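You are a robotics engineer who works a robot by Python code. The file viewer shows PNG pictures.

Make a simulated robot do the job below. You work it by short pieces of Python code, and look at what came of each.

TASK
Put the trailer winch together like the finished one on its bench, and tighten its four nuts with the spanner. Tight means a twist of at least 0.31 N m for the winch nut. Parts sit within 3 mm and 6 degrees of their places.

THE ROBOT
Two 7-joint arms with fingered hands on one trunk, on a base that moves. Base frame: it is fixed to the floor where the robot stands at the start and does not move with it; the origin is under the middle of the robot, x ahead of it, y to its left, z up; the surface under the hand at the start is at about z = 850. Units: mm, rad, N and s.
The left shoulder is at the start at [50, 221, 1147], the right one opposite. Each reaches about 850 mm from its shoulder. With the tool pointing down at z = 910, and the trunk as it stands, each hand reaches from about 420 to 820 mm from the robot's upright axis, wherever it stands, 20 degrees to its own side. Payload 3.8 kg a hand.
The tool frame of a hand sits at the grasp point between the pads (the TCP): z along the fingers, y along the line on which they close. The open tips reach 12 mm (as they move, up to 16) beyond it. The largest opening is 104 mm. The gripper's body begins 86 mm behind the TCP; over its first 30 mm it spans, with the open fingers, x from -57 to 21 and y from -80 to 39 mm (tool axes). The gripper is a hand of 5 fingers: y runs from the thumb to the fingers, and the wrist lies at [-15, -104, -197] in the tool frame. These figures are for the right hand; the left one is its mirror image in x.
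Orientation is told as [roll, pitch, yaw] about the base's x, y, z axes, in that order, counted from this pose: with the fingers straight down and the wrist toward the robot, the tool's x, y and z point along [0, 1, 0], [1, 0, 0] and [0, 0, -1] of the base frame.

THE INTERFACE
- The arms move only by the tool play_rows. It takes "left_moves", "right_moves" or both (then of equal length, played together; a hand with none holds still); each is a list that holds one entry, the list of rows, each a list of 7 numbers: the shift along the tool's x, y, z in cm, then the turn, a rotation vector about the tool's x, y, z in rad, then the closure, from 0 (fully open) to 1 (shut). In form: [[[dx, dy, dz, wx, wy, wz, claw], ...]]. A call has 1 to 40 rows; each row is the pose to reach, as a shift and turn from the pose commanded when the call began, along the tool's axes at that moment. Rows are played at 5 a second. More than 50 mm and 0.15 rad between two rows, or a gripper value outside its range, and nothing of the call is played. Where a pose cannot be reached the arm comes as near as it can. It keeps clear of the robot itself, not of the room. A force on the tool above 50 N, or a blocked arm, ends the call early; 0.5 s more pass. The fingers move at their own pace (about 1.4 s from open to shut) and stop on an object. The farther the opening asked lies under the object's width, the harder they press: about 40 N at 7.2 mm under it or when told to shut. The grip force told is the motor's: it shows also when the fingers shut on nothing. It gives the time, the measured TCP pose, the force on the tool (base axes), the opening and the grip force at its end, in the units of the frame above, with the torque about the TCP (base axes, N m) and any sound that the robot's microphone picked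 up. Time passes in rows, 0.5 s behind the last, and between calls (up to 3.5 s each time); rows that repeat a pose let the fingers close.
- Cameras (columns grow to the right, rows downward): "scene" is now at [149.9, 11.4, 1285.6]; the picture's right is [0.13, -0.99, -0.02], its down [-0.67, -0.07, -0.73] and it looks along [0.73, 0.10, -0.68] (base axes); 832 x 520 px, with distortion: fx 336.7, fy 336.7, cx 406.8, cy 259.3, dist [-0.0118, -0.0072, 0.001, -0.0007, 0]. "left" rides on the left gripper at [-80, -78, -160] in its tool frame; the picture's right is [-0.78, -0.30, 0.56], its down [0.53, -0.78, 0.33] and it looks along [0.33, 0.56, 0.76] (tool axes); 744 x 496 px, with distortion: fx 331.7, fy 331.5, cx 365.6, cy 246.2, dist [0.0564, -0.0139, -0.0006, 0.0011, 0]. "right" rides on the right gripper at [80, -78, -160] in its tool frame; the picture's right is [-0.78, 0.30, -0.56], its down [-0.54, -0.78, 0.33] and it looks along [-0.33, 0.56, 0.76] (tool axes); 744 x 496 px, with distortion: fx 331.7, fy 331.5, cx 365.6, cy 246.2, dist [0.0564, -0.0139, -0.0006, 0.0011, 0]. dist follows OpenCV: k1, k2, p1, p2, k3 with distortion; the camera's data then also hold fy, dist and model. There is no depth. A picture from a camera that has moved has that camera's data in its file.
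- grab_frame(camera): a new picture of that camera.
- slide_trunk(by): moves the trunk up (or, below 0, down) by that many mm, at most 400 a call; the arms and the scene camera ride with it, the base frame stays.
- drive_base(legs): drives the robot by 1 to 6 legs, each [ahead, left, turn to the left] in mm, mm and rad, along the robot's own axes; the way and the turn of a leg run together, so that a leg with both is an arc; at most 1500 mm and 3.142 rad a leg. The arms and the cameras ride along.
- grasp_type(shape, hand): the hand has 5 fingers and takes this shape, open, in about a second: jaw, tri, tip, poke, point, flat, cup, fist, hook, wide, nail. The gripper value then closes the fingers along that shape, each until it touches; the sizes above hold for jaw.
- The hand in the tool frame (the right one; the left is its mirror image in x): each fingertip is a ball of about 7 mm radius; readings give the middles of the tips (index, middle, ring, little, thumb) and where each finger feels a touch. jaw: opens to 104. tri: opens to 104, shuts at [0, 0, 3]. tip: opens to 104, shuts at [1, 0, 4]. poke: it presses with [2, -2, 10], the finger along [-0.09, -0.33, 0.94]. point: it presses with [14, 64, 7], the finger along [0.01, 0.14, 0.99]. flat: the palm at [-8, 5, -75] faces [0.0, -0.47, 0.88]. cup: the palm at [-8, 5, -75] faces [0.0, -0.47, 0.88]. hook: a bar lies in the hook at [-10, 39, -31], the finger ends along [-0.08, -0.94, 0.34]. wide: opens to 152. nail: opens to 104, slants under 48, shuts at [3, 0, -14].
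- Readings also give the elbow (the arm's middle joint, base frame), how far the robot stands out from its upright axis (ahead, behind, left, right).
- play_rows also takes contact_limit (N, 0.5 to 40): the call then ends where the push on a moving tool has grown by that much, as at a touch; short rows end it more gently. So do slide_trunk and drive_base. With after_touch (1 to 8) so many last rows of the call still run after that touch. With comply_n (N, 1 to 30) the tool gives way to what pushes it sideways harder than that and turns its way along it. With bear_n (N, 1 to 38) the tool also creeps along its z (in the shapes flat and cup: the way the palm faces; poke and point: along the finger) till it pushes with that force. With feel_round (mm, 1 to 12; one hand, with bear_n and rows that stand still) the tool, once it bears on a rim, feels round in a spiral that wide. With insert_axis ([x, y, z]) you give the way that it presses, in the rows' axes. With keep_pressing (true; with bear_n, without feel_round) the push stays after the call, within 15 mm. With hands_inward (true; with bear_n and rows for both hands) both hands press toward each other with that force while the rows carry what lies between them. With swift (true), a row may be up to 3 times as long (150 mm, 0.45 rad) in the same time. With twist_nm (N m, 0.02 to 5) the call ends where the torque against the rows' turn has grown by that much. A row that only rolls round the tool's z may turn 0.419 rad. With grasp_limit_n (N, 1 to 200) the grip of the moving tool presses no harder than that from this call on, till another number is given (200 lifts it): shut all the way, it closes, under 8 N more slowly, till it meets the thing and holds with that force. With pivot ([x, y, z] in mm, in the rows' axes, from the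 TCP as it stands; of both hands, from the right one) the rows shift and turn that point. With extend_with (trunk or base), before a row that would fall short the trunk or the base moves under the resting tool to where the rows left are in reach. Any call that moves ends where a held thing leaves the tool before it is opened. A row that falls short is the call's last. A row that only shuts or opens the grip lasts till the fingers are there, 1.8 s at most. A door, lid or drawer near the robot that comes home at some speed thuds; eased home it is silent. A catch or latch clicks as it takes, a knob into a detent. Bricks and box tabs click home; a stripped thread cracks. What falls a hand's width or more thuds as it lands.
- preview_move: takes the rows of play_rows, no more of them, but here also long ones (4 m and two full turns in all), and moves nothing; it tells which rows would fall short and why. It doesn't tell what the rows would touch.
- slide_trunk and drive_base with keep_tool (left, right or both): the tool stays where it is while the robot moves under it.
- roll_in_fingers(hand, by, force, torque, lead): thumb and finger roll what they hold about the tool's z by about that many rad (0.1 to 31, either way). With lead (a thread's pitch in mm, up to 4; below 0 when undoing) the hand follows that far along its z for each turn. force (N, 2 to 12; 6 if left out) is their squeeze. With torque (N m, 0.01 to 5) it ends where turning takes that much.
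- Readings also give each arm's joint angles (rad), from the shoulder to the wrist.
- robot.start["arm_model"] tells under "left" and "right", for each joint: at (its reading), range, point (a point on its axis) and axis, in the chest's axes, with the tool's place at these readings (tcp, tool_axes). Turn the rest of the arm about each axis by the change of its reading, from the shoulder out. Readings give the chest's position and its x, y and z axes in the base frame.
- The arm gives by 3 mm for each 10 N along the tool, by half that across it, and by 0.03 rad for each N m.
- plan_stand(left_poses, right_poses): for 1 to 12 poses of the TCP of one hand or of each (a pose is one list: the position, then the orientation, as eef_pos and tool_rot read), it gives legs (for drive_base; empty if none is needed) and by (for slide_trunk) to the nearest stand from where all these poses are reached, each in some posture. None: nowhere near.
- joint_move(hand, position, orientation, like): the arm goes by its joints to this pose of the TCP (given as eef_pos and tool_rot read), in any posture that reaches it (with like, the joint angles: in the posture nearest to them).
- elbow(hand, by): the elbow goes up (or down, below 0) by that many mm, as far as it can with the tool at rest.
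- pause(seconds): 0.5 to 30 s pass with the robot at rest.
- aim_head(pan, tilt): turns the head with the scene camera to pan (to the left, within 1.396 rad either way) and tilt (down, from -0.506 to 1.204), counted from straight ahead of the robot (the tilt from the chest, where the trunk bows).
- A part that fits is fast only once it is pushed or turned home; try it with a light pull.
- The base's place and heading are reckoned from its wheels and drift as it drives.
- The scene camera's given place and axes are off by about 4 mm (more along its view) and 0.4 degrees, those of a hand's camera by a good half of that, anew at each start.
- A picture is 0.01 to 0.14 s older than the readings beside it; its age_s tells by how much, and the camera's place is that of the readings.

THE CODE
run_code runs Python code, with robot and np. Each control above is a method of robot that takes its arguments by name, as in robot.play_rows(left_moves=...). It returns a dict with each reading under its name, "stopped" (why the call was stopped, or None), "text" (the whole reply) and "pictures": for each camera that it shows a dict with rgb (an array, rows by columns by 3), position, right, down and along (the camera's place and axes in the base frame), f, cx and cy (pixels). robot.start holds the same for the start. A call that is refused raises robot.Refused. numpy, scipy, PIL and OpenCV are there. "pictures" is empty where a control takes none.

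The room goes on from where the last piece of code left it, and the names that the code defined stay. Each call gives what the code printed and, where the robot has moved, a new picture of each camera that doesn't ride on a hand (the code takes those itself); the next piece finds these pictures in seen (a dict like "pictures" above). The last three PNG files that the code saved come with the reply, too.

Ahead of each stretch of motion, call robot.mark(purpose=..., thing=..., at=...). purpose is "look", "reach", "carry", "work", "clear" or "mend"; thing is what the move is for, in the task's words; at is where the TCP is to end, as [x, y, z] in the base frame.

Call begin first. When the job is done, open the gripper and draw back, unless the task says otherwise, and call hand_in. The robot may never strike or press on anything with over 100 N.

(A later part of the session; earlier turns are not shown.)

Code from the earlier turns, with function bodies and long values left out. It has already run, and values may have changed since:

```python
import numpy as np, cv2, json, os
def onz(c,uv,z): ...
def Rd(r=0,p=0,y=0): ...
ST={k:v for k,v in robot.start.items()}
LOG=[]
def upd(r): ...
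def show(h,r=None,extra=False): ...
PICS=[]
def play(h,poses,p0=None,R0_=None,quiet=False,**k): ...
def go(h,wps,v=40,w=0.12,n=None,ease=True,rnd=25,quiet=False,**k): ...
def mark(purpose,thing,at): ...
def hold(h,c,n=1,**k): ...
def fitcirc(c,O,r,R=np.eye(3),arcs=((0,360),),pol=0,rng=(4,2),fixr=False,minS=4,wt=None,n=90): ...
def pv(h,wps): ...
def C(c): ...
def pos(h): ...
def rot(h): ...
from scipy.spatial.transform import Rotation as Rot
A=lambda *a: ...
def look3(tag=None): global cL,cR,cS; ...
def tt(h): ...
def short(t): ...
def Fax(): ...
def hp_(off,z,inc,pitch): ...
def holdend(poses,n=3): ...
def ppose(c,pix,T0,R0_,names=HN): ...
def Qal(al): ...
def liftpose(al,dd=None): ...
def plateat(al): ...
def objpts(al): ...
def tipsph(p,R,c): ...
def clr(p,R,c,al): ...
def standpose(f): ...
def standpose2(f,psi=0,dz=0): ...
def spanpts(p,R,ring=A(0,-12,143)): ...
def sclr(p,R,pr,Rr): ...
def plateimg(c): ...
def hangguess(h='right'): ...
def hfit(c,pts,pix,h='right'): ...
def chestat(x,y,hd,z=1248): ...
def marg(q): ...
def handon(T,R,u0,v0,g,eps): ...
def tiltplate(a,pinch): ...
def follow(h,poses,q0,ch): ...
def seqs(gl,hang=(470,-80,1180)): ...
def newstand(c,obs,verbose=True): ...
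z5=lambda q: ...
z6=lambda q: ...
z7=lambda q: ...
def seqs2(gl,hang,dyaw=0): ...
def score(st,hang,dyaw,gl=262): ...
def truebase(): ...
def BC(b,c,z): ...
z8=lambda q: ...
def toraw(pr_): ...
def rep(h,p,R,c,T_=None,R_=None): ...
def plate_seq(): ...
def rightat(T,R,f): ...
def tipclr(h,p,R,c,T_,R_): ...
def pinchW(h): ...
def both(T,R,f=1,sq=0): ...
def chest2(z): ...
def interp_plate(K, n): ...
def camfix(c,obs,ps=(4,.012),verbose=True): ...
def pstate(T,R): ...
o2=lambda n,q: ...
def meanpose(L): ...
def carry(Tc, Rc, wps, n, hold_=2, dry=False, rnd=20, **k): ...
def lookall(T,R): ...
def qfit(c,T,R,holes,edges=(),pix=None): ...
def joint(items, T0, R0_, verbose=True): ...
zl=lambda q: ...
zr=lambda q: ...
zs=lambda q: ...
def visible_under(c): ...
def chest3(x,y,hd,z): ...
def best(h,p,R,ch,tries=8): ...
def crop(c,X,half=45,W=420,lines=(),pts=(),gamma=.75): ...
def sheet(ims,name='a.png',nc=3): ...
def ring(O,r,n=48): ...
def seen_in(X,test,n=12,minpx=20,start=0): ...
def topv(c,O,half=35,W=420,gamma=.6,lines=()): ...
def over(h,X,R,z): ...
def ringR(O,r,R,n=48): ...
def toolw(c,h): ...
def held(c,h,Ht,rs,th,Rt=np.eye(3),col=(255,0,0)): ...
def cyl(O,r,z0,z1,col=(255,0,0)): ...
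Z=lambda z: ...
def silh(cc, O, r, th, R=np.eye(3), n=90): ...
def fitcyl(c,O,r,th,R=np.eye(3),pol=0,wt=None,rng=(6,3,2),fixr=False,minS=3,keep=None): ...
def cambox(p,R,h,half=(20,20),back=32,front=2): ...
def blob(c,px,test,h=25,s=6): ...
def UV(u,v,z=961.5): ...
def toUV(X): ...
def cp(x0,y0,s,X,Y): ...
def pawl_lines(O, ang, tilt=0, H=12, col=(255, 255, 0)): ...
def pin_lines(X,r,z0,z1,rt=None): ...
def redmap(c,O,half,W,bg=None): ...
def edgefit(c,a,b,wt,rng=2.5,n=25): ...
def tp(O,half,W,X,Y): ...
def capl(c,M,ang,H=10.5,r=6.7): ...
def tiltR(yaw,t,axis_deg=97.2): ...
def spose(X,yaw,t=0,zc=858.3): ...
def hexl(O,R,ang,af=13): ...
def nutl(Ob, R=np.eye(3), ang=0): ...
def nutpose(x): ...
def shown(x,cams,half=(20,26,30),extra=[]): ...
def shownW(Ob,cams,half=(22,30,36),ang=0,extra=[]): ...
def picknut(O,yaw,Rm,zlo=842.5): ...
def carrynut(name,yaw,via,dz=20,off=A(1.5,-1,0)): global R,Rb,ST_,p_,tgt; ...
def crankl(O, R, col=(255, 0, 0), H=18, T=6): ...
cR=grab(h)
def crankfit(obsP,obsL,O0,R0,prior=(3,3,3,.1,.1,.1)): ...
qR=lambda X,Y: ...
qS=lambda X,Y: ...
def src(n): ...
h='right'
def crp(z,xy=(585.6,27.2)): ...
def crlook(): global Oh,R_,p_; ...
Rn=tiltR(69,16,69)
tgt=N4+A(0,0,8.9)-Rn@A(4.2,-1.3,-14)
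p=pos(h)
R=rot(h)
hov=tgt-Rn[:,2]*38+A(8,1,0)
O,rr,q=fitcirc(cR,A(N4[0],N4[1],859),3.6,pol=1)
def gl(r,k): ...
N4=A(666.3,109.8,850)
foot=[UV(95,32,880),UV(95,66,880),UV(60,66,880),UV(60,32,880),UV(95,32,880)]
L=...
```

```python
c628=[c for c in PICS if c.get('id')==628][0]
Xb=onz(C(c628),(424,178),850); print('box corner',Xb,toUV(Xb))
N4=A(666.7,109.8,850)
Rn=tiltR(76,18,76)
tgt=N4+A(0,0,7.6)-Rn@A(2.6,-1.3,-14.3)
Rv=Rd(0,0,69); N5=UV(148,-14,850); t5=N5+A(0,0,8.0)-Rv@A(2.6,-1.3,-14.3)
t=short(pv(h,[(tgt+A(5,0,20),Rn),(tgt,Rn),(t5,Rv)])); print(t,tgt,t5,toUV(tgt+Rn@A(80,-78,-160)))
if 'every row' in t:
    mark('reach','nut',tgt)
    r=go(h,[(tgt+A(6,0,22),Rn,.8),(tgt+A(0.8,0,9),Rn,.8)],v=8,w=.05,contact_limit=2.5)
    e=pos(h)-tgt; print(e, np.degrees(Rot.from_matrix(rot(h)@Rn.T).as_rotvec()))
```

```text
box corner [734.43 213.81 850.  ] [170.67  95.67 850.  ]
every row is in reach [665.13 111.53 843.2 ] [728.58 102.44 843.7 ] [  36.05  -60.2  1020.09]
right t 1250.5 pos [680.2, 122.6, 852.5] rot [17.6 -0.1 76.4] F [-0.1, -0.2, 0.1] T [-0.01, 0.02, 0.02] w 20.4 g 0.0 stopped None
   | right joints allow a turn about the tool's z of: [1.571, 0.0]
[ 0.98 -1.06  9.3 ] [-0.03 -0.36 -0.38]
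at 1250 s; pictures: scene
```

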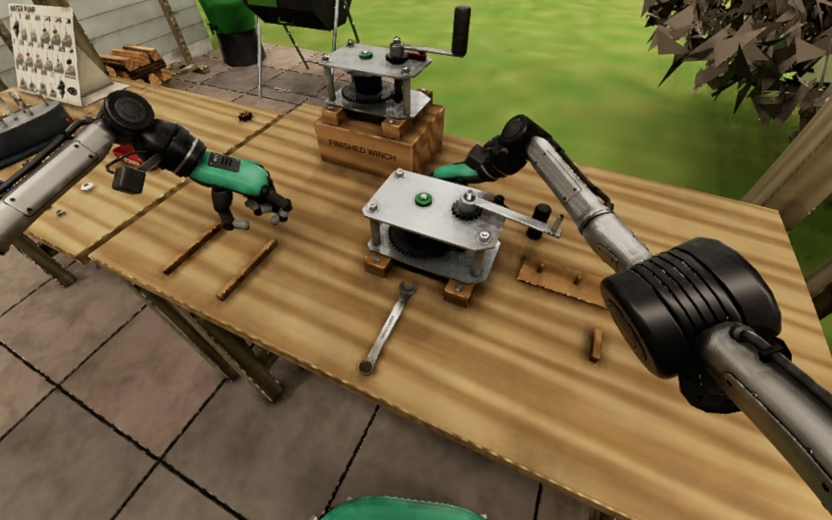

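```python
r=go(h,[(tgt+A(0,-.2,4),Rn,.8),(tgt+A(0,-.2,-.3),Rn,.8)],v=3,ease=False,contact_limit=2.5)
e=pos(h)-tgt; print(e,ST['right_fingertips'])
if np.abs(e[:2]).max()<1.2 and abs(e[2])<1.0:
    r=hold(h,1,8,grasp_limit_n=3.5); print(tt(h),ST['right_fingertips'],pos(h)-tgt)
```

```text
right t 1251.7 pos [678.4, 123.0, 842.8] rot [18.4 -0.1 76.9] F [-0.1, 0.6, 1.8] T [-0.05, 0.01, 0.01] w 20.5 g 0.1 stopped None
   | right_touch: [-, -, -, -, [-1.6, -21.2, -6.2]]
   | right joints allow a turn about the tool's z of: [1.571, 0.0]
[-0.81 -0.63 -0.4 ] [[3.6, 18.5, -14.8], [-8.0, -4.4, -46.6], [-25.0, -8.3, -55.3], [-35.4, -8.4, -61.8], [2.6, -17.9, -15.4]]
right t 1253.5 pos [678.5, 123.2, 842.7] rot [18.4 -0.1 76.9] F [1.2, -0.9, 3.3] T [-0.06, 0.0, 0.01] w 15.4 g 3.3 stopped None
   | left_mean force: [-0.07, 0.13, 0.0]
   | right_mean force: [0.47, -0.38, 2.89]
   | right_touch: [[-0.3, 11.3, -8.4], -, -, -, [-0.9, -11.9, -7.5]]
   | right joints allow a turn about the tool's z of: [1.571, 0.0]
[-0.3, 11.3, -8.4] None [-0.9, -11.9, -7.5] [[3.5, 15.1, -13.4], [-8.0, -4.2, -53.8], [-25.1, -6.2, -61.8], [-35.6, -6.2, -67.1], [3.5, -15.8, -15.0]] [-0.71 -0.44 -0.5 ]
at 1253 s; pictures: scene
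```

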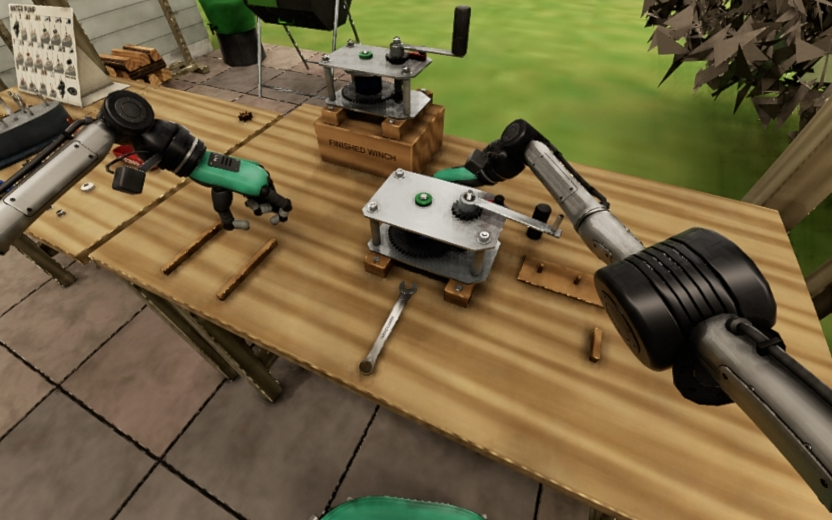

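```python
PT=A(3,-.5,-14.3)
p=pos(h); R=rot(h); B0=p+R@PT; print(B0)
B1=UV(146,-12,858.0)
rows=[]
ss=[.015,.05,.11,.19,.28,.38,.48,.58,.68,.77,.85,.92,.97,1]
for s in ss:
    a=np.clip((s-.1)/.9,0,1)
    Rk=tiltR(76-7*a,18.3*(1-a),76-7*a)
    B=B0+(B1-B0)*s; B[2]=B0[2]+min(1,s*10)*0.7
    rows.append((B-Rk@PT,Rk,1))
mark('carry','nut',rows[-1][0])
r=play(h,rows,contact_limit=6); print(tt(h),ST['right_fingertips'],pos(h))
look3(); p_,R_=toolw(cR,h)
Ob=p_+R_@A(3.5,-1.3,-14); Ob[2]=850; print(Ob,toUV(Ob))
sheet([crop(cR,Ob,25,620,lines=nutl(Ob,ang=69)),crop(cR,Ob,25,620),crop(cR,Ob,70,620)],'a.png',3)
```

```text
[665.92 110.18 857.21]
right t 1256.8 pos [739.7, 117.2, 843.3] rot [ 0.1  0.1 70.1] F [-1.1, -0.2, 0.8] T [0.02, 0.01, 0.02] w 14.3 g 3.5 stopped None
   | right_touch: [[0.6, 9.5, -7.9], -, -, -, [3.5, -11.3, -9.9]]
   | right joints allow a turn about the tool's z of: [1.396, 0.0]
[0.6, 9.5, -7.9] None [3.5, -11.3, -9.9] [[2.8, 13.6, -14.4], [-8.0, -4.5, -53.3], [-25.1, -6.2, -61.8], [-35.6, -6.2, -67.1], [3.5, -15.8, -15.0]] [725.53 104.23 843.3 ]
[721.82 104.25 850.  ] [144.43 -11.44 850.  ]
at 1257 s; pictures: scene, a.png
```

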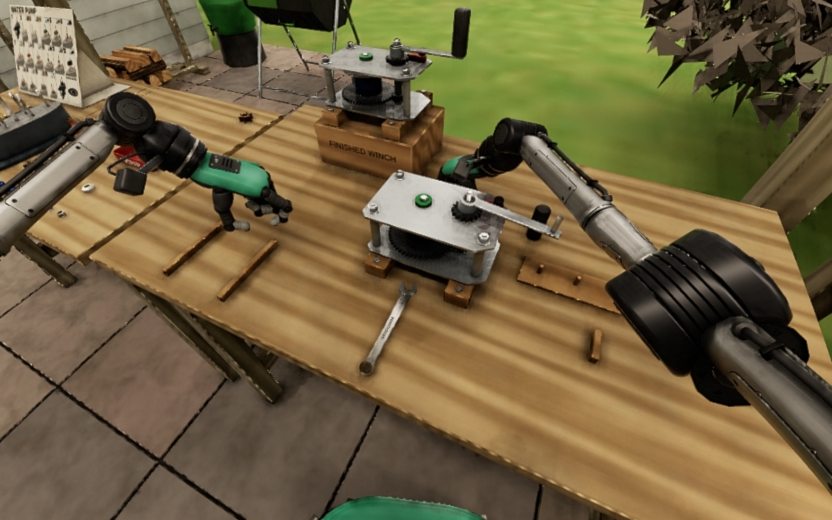

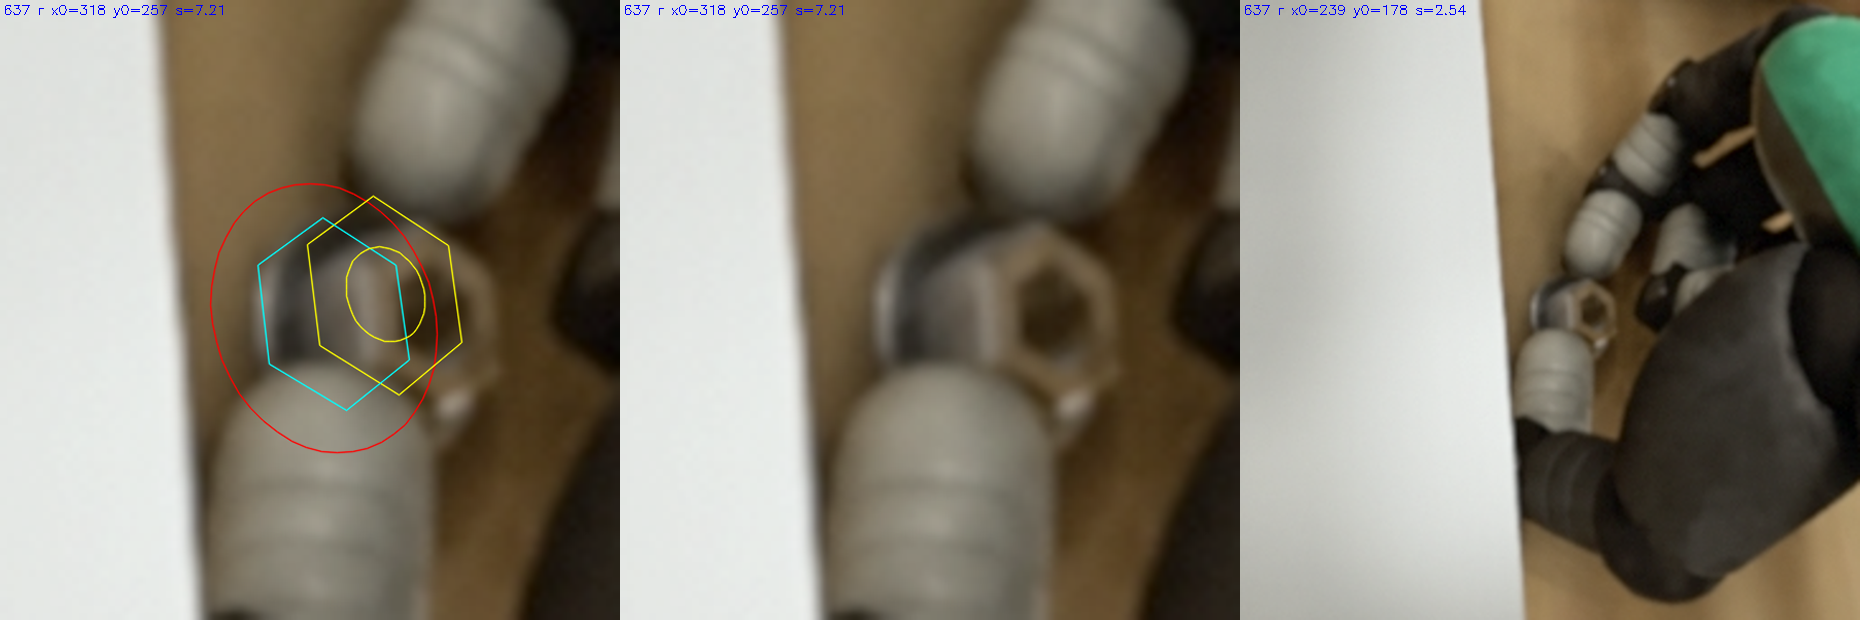

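```python
top=onz(C(cR),cp(318,257,7.21,433,310),859); print(top, R_.T@(top-p_))
Ob=A(top[0],top[1],850)
sheet([crop(cR,Ob,20,620,lines=nutl(Ob,ang=69)),topv(cR,top,20,620)],'a.png',3)
```

```text
[726.21 103.64 859.  ] [ -0.81  -0.33 -15.7 ]
at 1257 s; pictures: a.png
```

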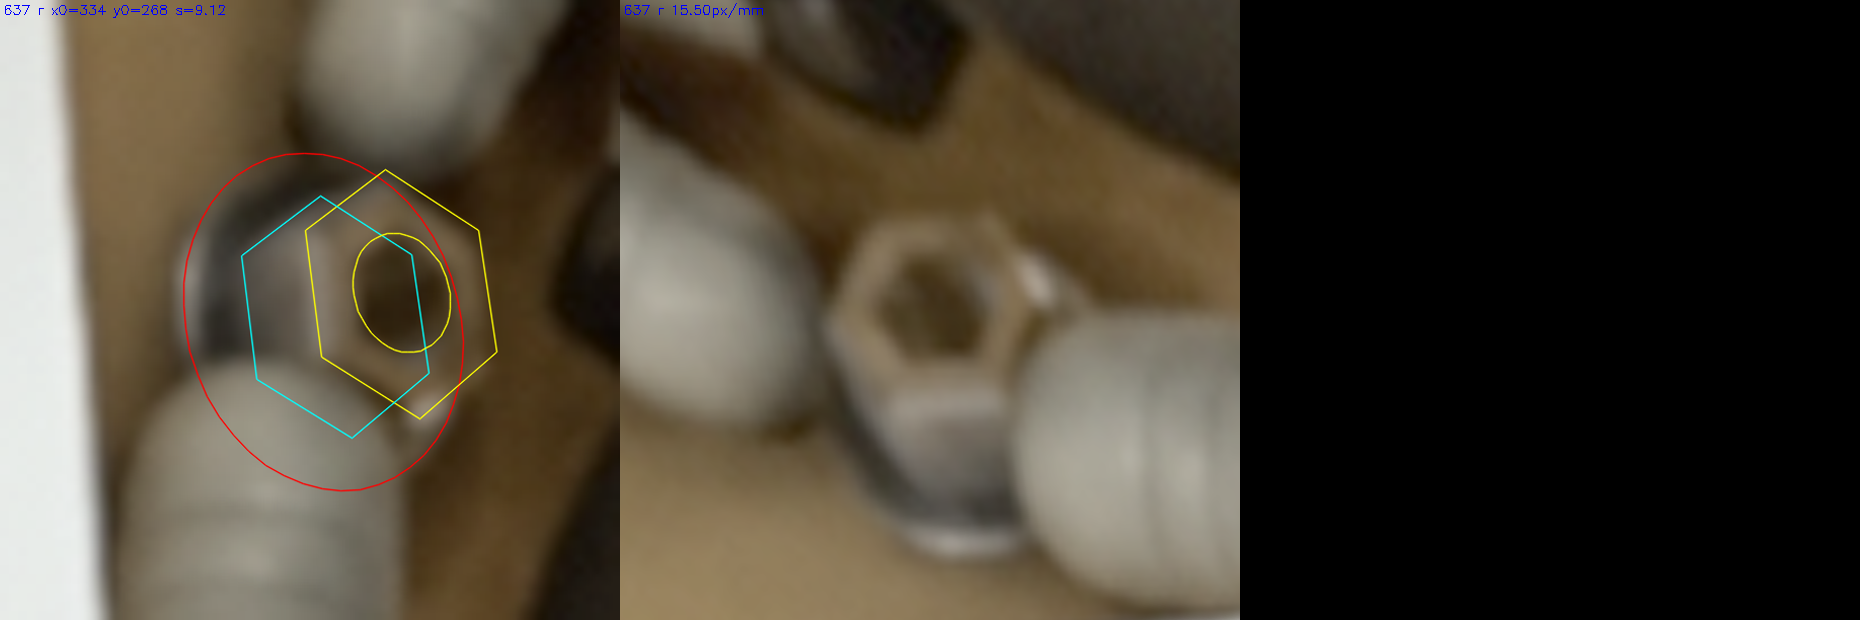

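```python
Rv=Rd(0,0,68); p=pos(h)
tg=A(top[0]-.5,top[1],0)-Rv@A(4.0,-1.3,0); tg[2]=844.4
mark('reach','nut',tg)
r=play(h,[(p+A(0,0,.3),rot(h),.82),(p+A(0,0,1),Rv,.8),(tg,Rv,.8),(tg,Rv,.8)])
look3(); p_,R_=toolw(cR,h)
O,rr,q=fitcirc(cR,top,3.6,pol=1); print(O,rr,q,R_.T@(O-p_))
Ob=A(O[0],O[1],850)
sheet([crop(cR,Ob,20,620,lines=nutl(Ob,ang=69)),topv(cR,O,20,620)],'a.png',3)
```

```text
right t 1258.6 pos [745.4, 116.4, 844.2] rot [-0.2  0.4 68.8] F [-0.2, -0.1, 0.2] T [-0.03, 0.0, -0.02] w 20.5 g 0.0 stopped None
   | right joints allow a turn about the tool's z of: [1.222, 0.0]
[725.76 104.12 859.  ] 3.401600287594153 (72, 40, 0.41) [  5.3   -1.43 -14.81]
at 1259 s; pictures: scene, a.png
```

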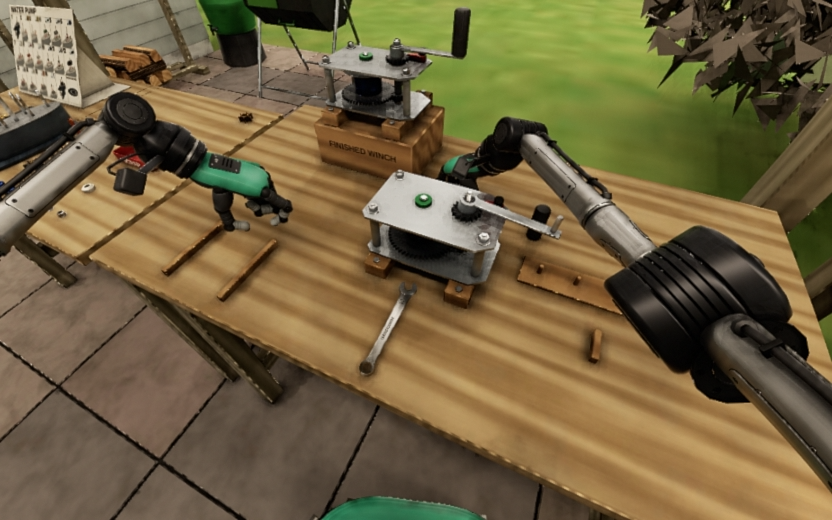

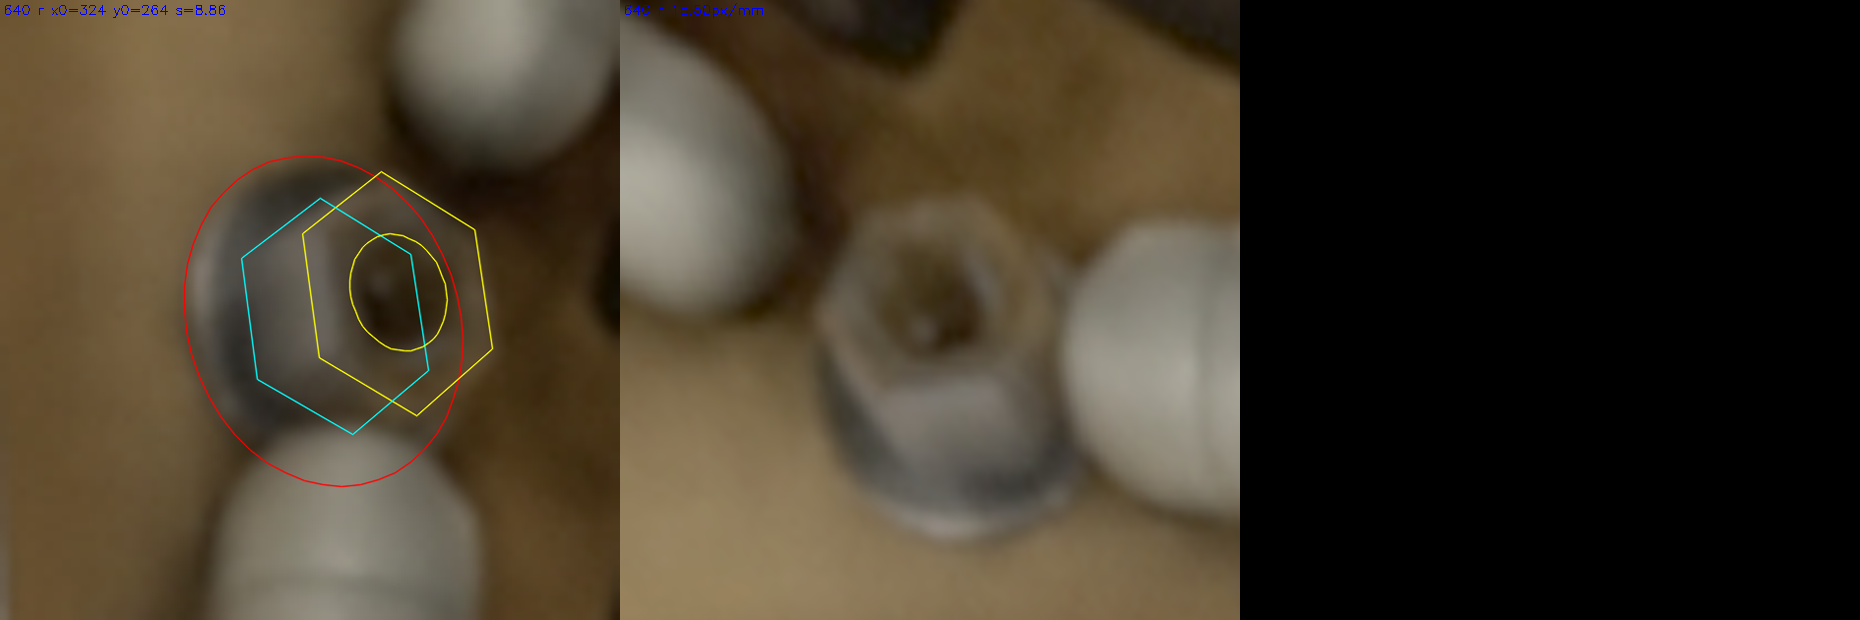

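```python
r=hold(h,1,9,grasp_limit_n=5); print(tt(h),ST['right_fingertips'],pos(h))
if 8.5<ST['right_gripper_width']<16 and ST['right_gripper_force']>3.5:
    p=pos(h); R=rot(h); mark('carry','nut',A(586,27,1000))
    r=play(h,[(p+A(0,0,dz),R,1) for dz in (2,7,15,23,31,40)]); print(tt(h),pos(h))
look3(); p_,R_=toolw(cR,h)
Ob=p_+R_@A(4.2,-1,-6)
sheet([crop(cR,Ob,20,620,lines=nutl(Ob,ang=69)),crop(cR,Ob,20,620)],'a.png',3)
```

```text
right t 1261.0 pos [745.4, 116.8, 844.5] rot [-0.2  0.4 68.8] F [0.4, 0.2, 1.1] T [0.0, 0.0, 0.0] w 0.0 g 3.3 stopped None
   | left_mean force: [0.08, 0.01, -0.2]
   | right_mean force: [-0.06, 0.02, 0.45]
   | right joints allow a turn about the tool's z of: [1.222, 0.0]
[0.6, 9.5, -7.9] None [3.5, -11.3, -9.9] [[3.7, 4.3, -14.1], [-8.5, -3.5, -52.6], [-24.9, -6.6, -60.7], [-36.0, -7.1, -66.0], [2.1, -8.4, -16.2]] [731.22 103.74 844.5 ]
at 1261 s; pictures: scene, a.png
```

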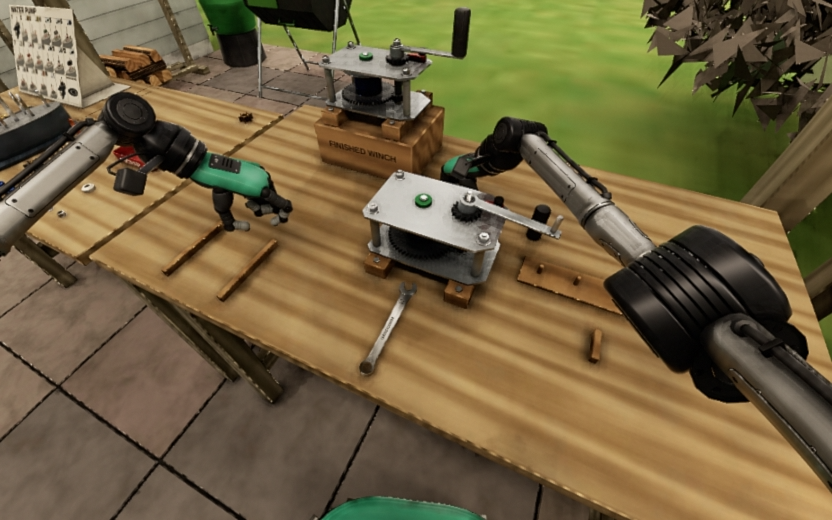

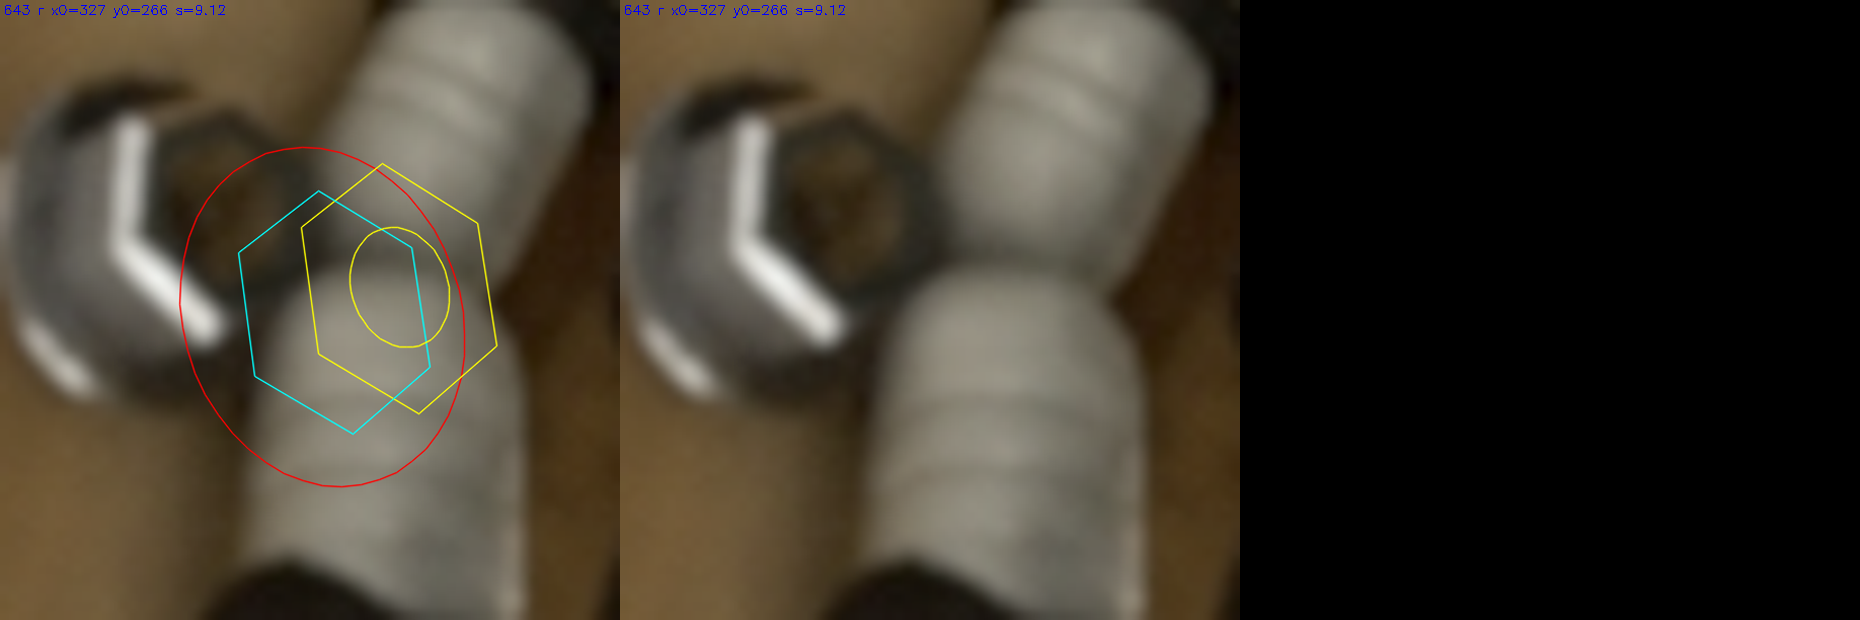

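```python
top=onz(C(cR),cp(327,266,9.12,222,215),859); print(top,R_.T@(top-p_),toUV(top))
p=pos(h); R=rot(h); Rv=Rd(0,0,64)
tg=A(top[0],top[1],0)-Rv@A(2.8,-1.3,0); tg[2]=845.5
mark('mend','nut',tg)
r=play(h,[(p+A(1,0,1),R,.85),(p+A(1,0,1.5),R,.75),(p+A(1,0,1.5),R,.73),(p*.6+tg*.4+A(0,0,1),Rd(0,0,66),.73),(tg,Rv,.73),(tg,Rv,.73)])
look3(); p_,R_=toolw(cR,h)
O,rr,q=fitcirc(cR,top,3.6,pol=1); print(O,rr,q,R_.T@(O-p_),ST['right_fingertips'])
Ob=A(top[0],top[1],850)
sheet([crop(cR,Ob,22,620,lines=nutl(Ob,ang=60)),topv(cR,top,20,620)],'a.png',3)
```

```text
[714.79 107.2  859.  ] [ 16.49  -3.06 -14.53] [137.82  -7.64 859.  ]
right t 1262.8 pos [731.8, 119.0, 846.3] rot [-0.2 -0.3 64.7] F [0.1, -0.2, -0.5] T [-0.02, 0.01, 0.01] w 27.7 g 0.0 stopped None
   | right joints allow a turn about the tool's z of: [1.222, -0.175]
[714.79 107.2  859.  ] 3.6 (0, 0, nan) [  2.99  -0.23 -12.71] [[1.7, 21.0, -13.8], [-9.4, -4.0, -46.7], [-25.4, -7.7, -55.3], [-35.9, -7.9, -62.1], [3.5, -22.0, -15.1]]
at 1263 s; pictures: scene, a.png
```

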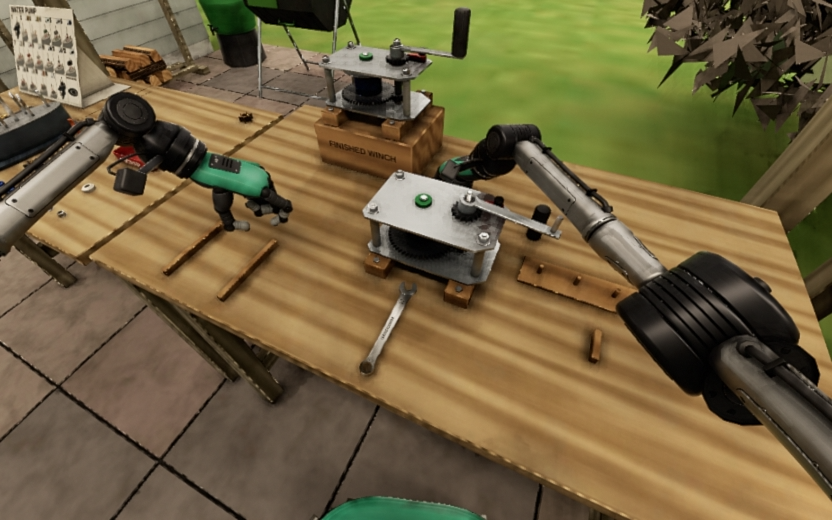

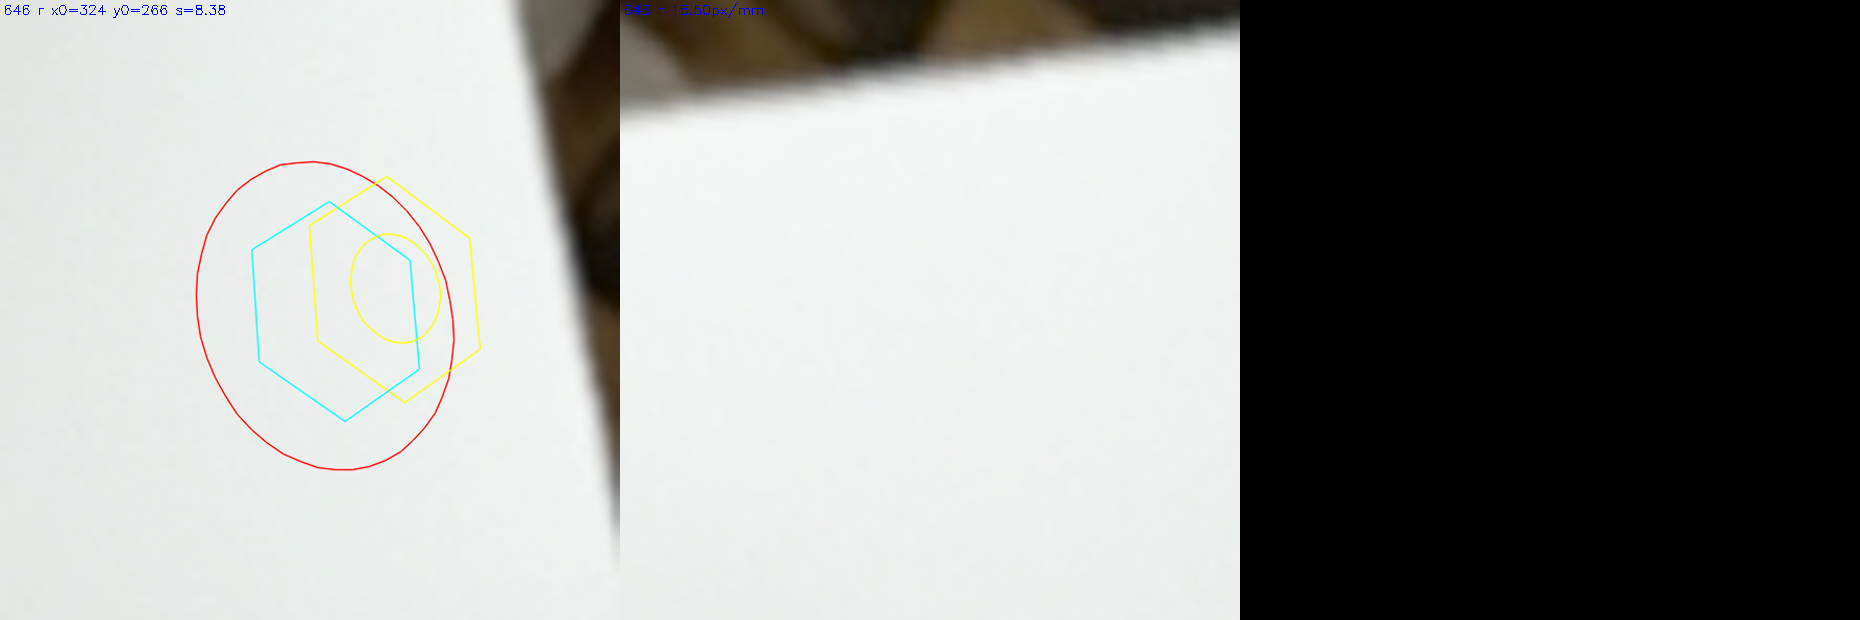

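```python
p=pos(h); R=rot(h)
mark('reach','nut',p-A(0,0,4))
q_=p+R@A(0,.8,0)-A(0,0,2.5)
r=play(h,[(q_,R,.73)]*3,bear_n=3); print(ST['right_fingertips'])
r=hold(h,1,9,grasp_limit_n=5,bear_n=3); print(tt(h),ST['right_fingertips'],pos(h))
```

```text
right t 1263.6 pos [731.5, 120.9, 843.1] rot [-0.1 -0.4 64.7] F [-0.6, 0.0, 3.9] T [0.01, 0.01, -0.06] w 28.3 g 0.1 stopped None
   | left_mean force: [0.14, 0.14, 0.07]
   | right_mean force: [0.43, -0.36, 3.4]
   | right_touch: [[6.3, 16.9, -7.3], -, -, -, [0.3, -22.1, -7.2]]
   | right joints allow a turn about the tool's z of: [1.222, -0.175]
[[1.7, 21.0, -13.8], [-9.4, -4.0, -46.7], [-25.4, -7.7, -55.3], [-35.9, -7.9, -62.1], [1.5, -22.2, -14.5]]
right t 1265.7 pos [731.4, 120.9, 843.1] rot [-0.2 -0.3 64.8] F [0.3, -1.0, 3.1] T [0.04, 0.0, 0.0] w 15.9 g 5.0 stopped None
   | left_mean force: [-0.14, -0.12, -0.06]
   | right_mean force: [0.18, 0.03, 3.17]
   | right_touch: [[3.1, 10.6, -7.2], -, -, -, [2.9, -11.2, -7.5]]
   | right joints allow a turn about the tool's z of: [1.222, -0.175]
[3.1, 10.6, -7.2] None [2.9, -11.2, -7.5] [[3.2, 15.2, -14.2], [-9.2, -3.0, -56.3], [-25.7, -5.8, -62.8], [-36.1, -6.3, -69.0], [2.6, -15.9, -14.9]] [717.28 108.04 843.1 ]
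at 1266 s; pictures: scene
```

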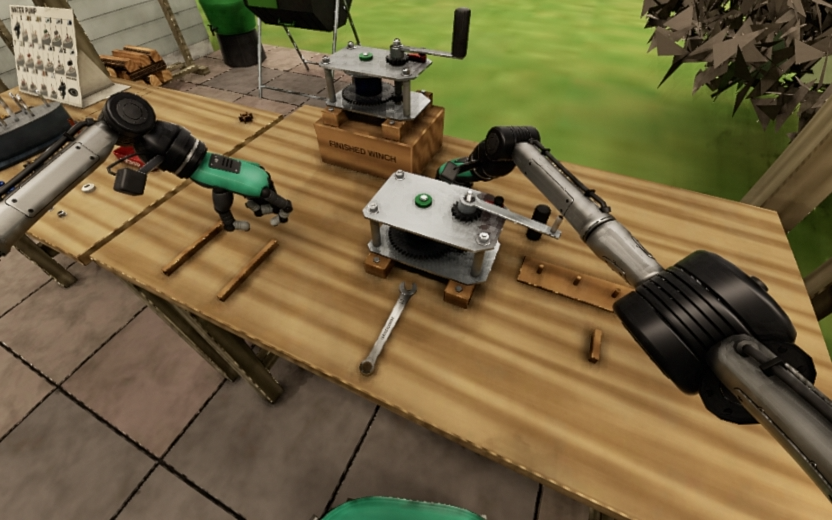

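```python
p=pos(h); R=rot(h); mark('carry','nut',A(586,27,1000))
r=play(h,[(p+A(0,0,dz),R,1) for dz in (4,11,19,27,36,46,58,70,80)]); print(tt(h),pos(h),ST['right_fingertips'])
look3(); p_,R_=toolw(cR,h)
Ob=p_+R_@A(3.5,-1,-7)
sheet([crop(cR,Ob,20,620,lines=nutl(Ob,ang=60)),crop(cR,Ob,20,620),crop(cR,A(715,107,855),50,620)],'a.png',3)
```

```text
right t 1268.0 pos [731.4, 120.6, 921.4] rot [-0.2 -0.3 64.8] F [-0.3, 0.3, -0.1] T [-0.01, -0.03, -0.01] w 14.8 g 2.7 stopped None
   | right_touch: [[1.5, 10.5, -8.7], -, -, -, [3.5, -10.4, -8.4]]
   | right joints allow a turn about the tool's z of: [1.396, -0.349]
[1.5, 10.5, -8.7] None [3.5, -10.4, -8.4] [717.28 107.74 921.4 ] [[3.1, 13.7, -12.7], [-8.9, -2.5, -54.0], [-25.4, -5.2, -61.4], [-36.6, -6.8, -67.3], [2.0, -16.6, -15.3]]
at 1268 s; pictures: scene, a.png
```

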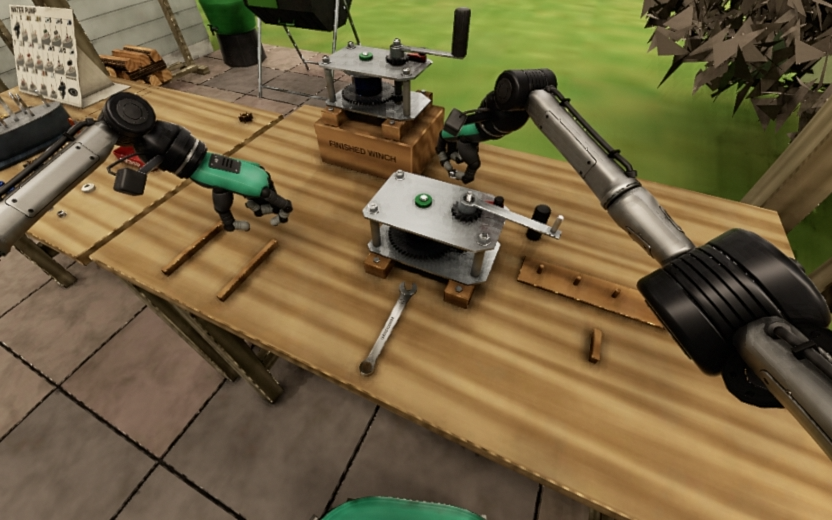

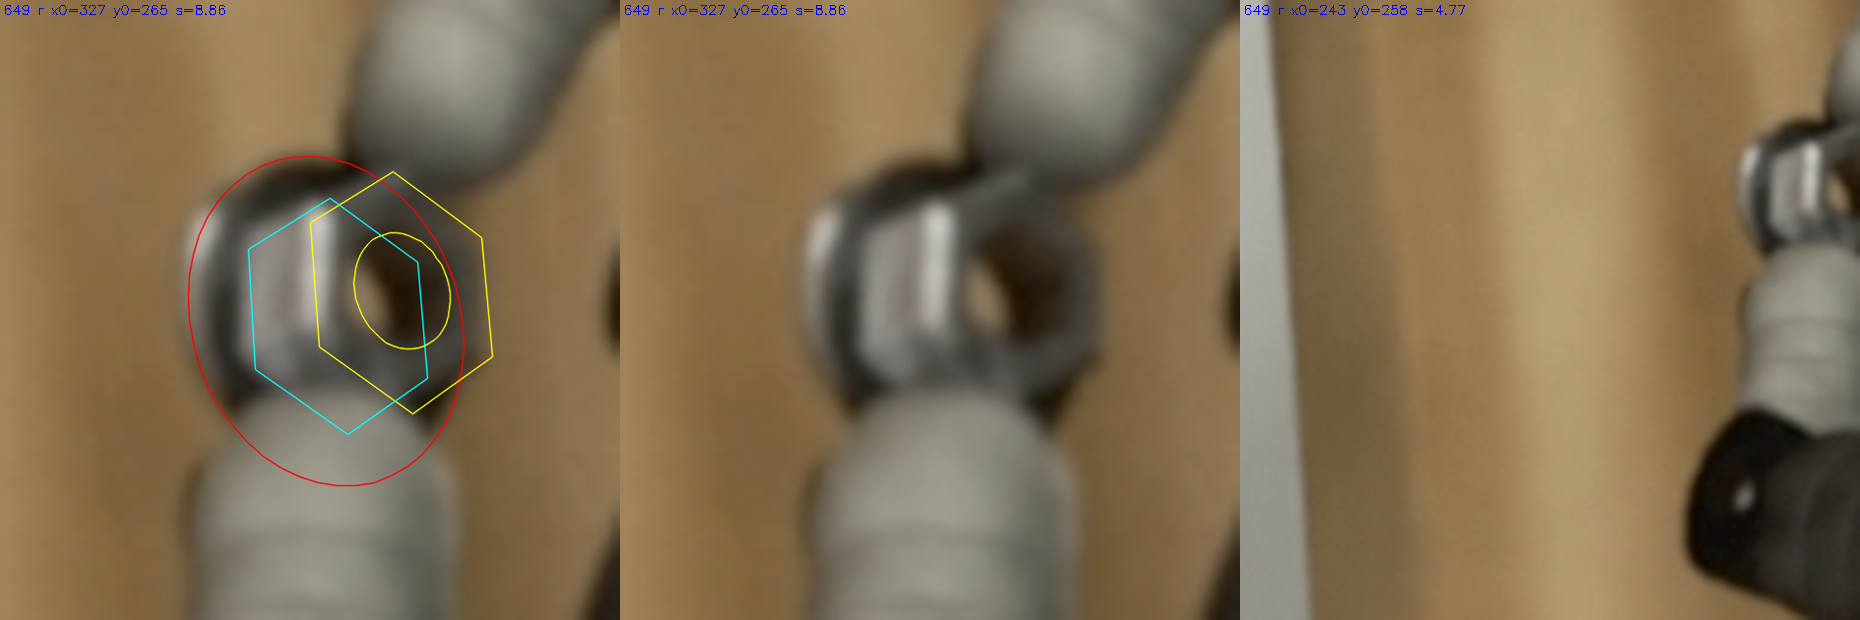

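```python
r=upd(robot.slide_trunk(by=95)); show(h,r); print(ST['chest position'],pos(h),pos('left'))
NT=A(3.5,-1,-7)
Rb=Rd(0,0,45); PO=A(585.6,27.2,1006.3)
tg=PO+A(0,0,7)-Rb@NT
t=short(pv(h,[(A(650,70,1030),Rd(0,0,55)),(tg+A(0,0,14),Rb),(tg,Rb),(tg-A(0,0,22),Rb)])); print(t)
if 'every row' in t and ST['right_gripper_width']>8:
    r=go(h,[(A(655,70,1028),Rd(0,0,55),1),(tg+A(6,3,16),Rb,1),(tg,Rb,1)],v=24,rnd=16)
    look3(); p_,R_=toolw(cR,h); Ob=p_+R_@NT; print(Ob,tt(h))
    ex=pin_lines(PO,4,993,1006.3,3)
    sheet([crop(cR,Ob-A(0,0,5),24,620,lines=nutl(Ob,ang=40)+ex),crop(cR,Ob-A(0,0,5),24,620),crop(cS,Ob-A(0,0,5),35,620,lines=nutl(Ob,ang=40)+ex)],'a.png',3)
```

```text
right t 1269.7 pos [733.3, 120.0, 1014.6] rot [-0.2 -0.3 64.8] F [-0.1, -0.3, -0.8] T [0.0, 0.0, -0.04] w 14.8 g 2.9 stopped None
   | right_touch: [[2.4, 10.3, -7.0], -, -, -, [4.1, -11.5, -8.0]]
[89.8, -171.2, 1276.7] [ 719.17  107.12 1014.6 ] [ 427.3  322.1 1009.2]
every row is in reach
right t 1271.9 pos [603.0, 36.1, 1008.8] rot [ 0.1  0.  45.7] F [-0.2, 0.6, -0.4] T [0.02, 0.01, -0.02] w 13.9 g 2.7 stopped None
   | right_touch: [[3.7, 9.8, -6.9], -, -, -, [2.8, -10.3, -6.5]]
   | right joints allow a turn about the tool's z of: [1.222, -2.094]
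[ 584.52   26.85 1015.81] [3.7, 9.8, -6.9] None [2.8, -10.3, -6.5]
at 1272 s; pictures: scene, a.png
```

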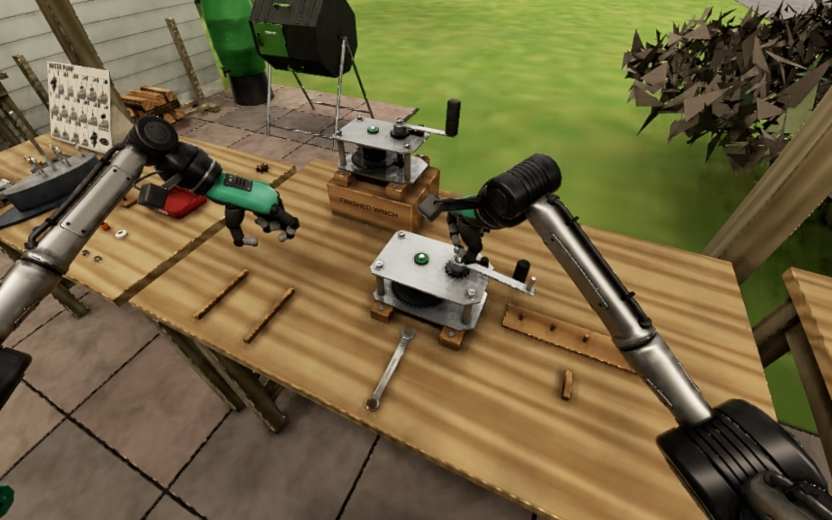

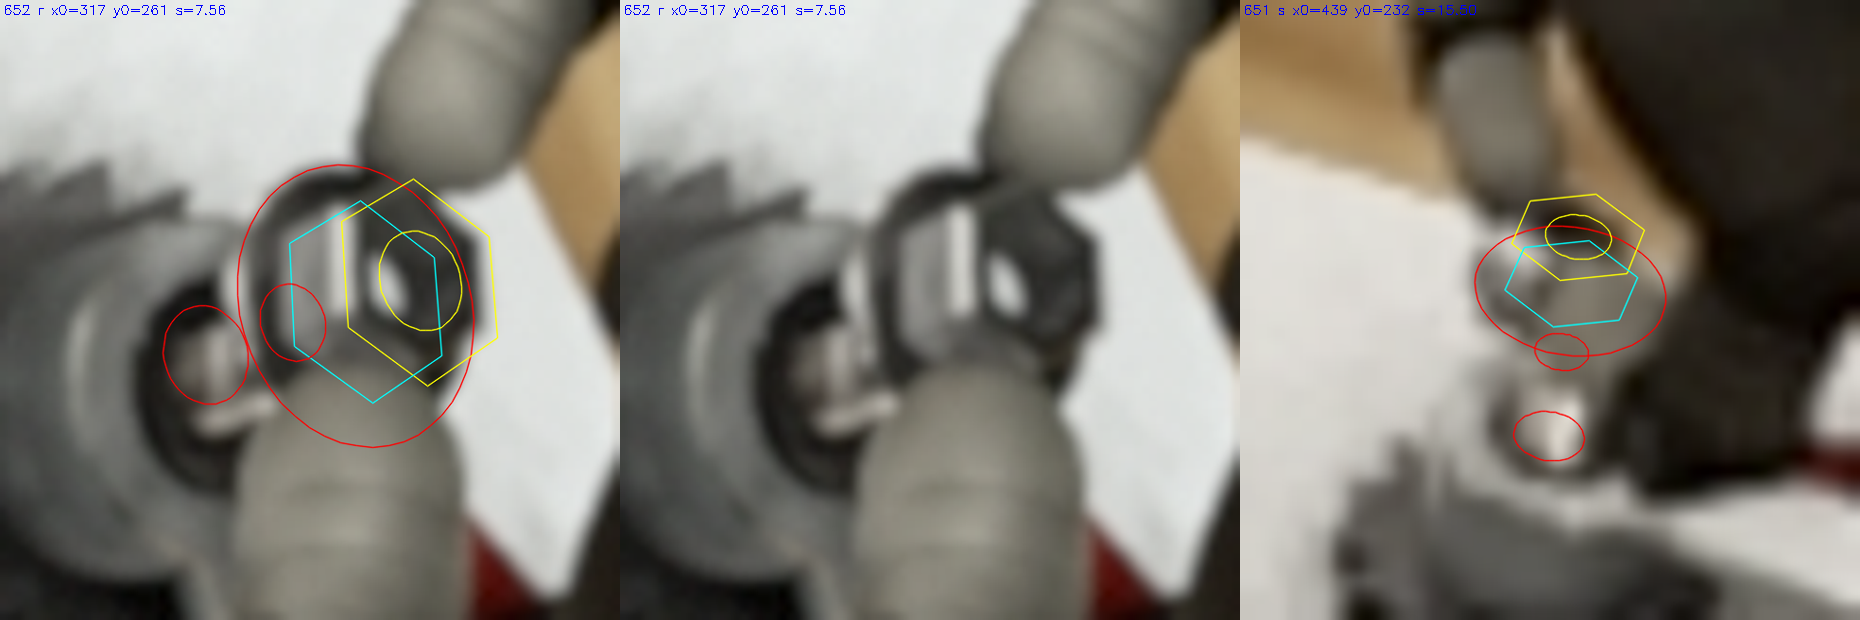

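```python
pb=onz(C(cR),cp(317,261,7.56,214,374),993); print(pb)
NT=A(3.7,-1,-6.2); Ob=p_+R_@NT; print(Ob)
dxy=A((pb[0]+585.6)/2,(pb[1]*2+27.2)/3,0)-Ob; dxy[2]=0; print(dxy)
p=pos(h); R=rot(h)
r=go(h,[(p+dxy+A(0,0,-3),R,1),(p+dxy+A(0,0,-19),R,1)],v=2.6,ease=False,contact_limit=1.8)
look3(); p_,R_=toolw(cR,h); Ob=p_+R_@NT; print(Ob,tt(h))
sheet([crop(cR,Ob-A(0,0,0),24,620,lines=nutl(Ob,ang=40)+ex),crop(cR,Ob-A(0,0,0),24,620),crop(cS,Ob-A(0,0,0),35,620,lines=nutl(Ob,ang=40)+ex)],'a.png',3)
```

```text
[585.73  25.46 993.  ]
[ 584.37   26.99 1015.01]
[ 1.29 -0.95  0.  ]
right t 1273.8 pos [605.2, 35.6, 997.6] rot [ 0.1  0.1 45.7] F [0.0, 0.3, 0.1] T [0.0, 0.03, 0.01] w 14.0 g 3.2 stopped stopped in row 7 (right hand): the force on the tool changed by as much as was asked; the commanded pose now lies on the row's line, as far along as the tool got
   | right_touch: [[2.5, 9.0, -6.7], -, -, -, [3.3, -11.1, -8.2]]
   | right joints allow a turn about the tool's z of: [1.396, -2.094]
   | stopped in row 7 (right hand): the force on the tool changed by as much as was asked; the commanded pose now lies on the row's line, as far along as the tool got
[ 586.57   26.47 1003.81] [2.5, 9.0, -6.7] None [3.3, -11.1, -8.2]
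at 1274 s; pictures: scene, a.png
```

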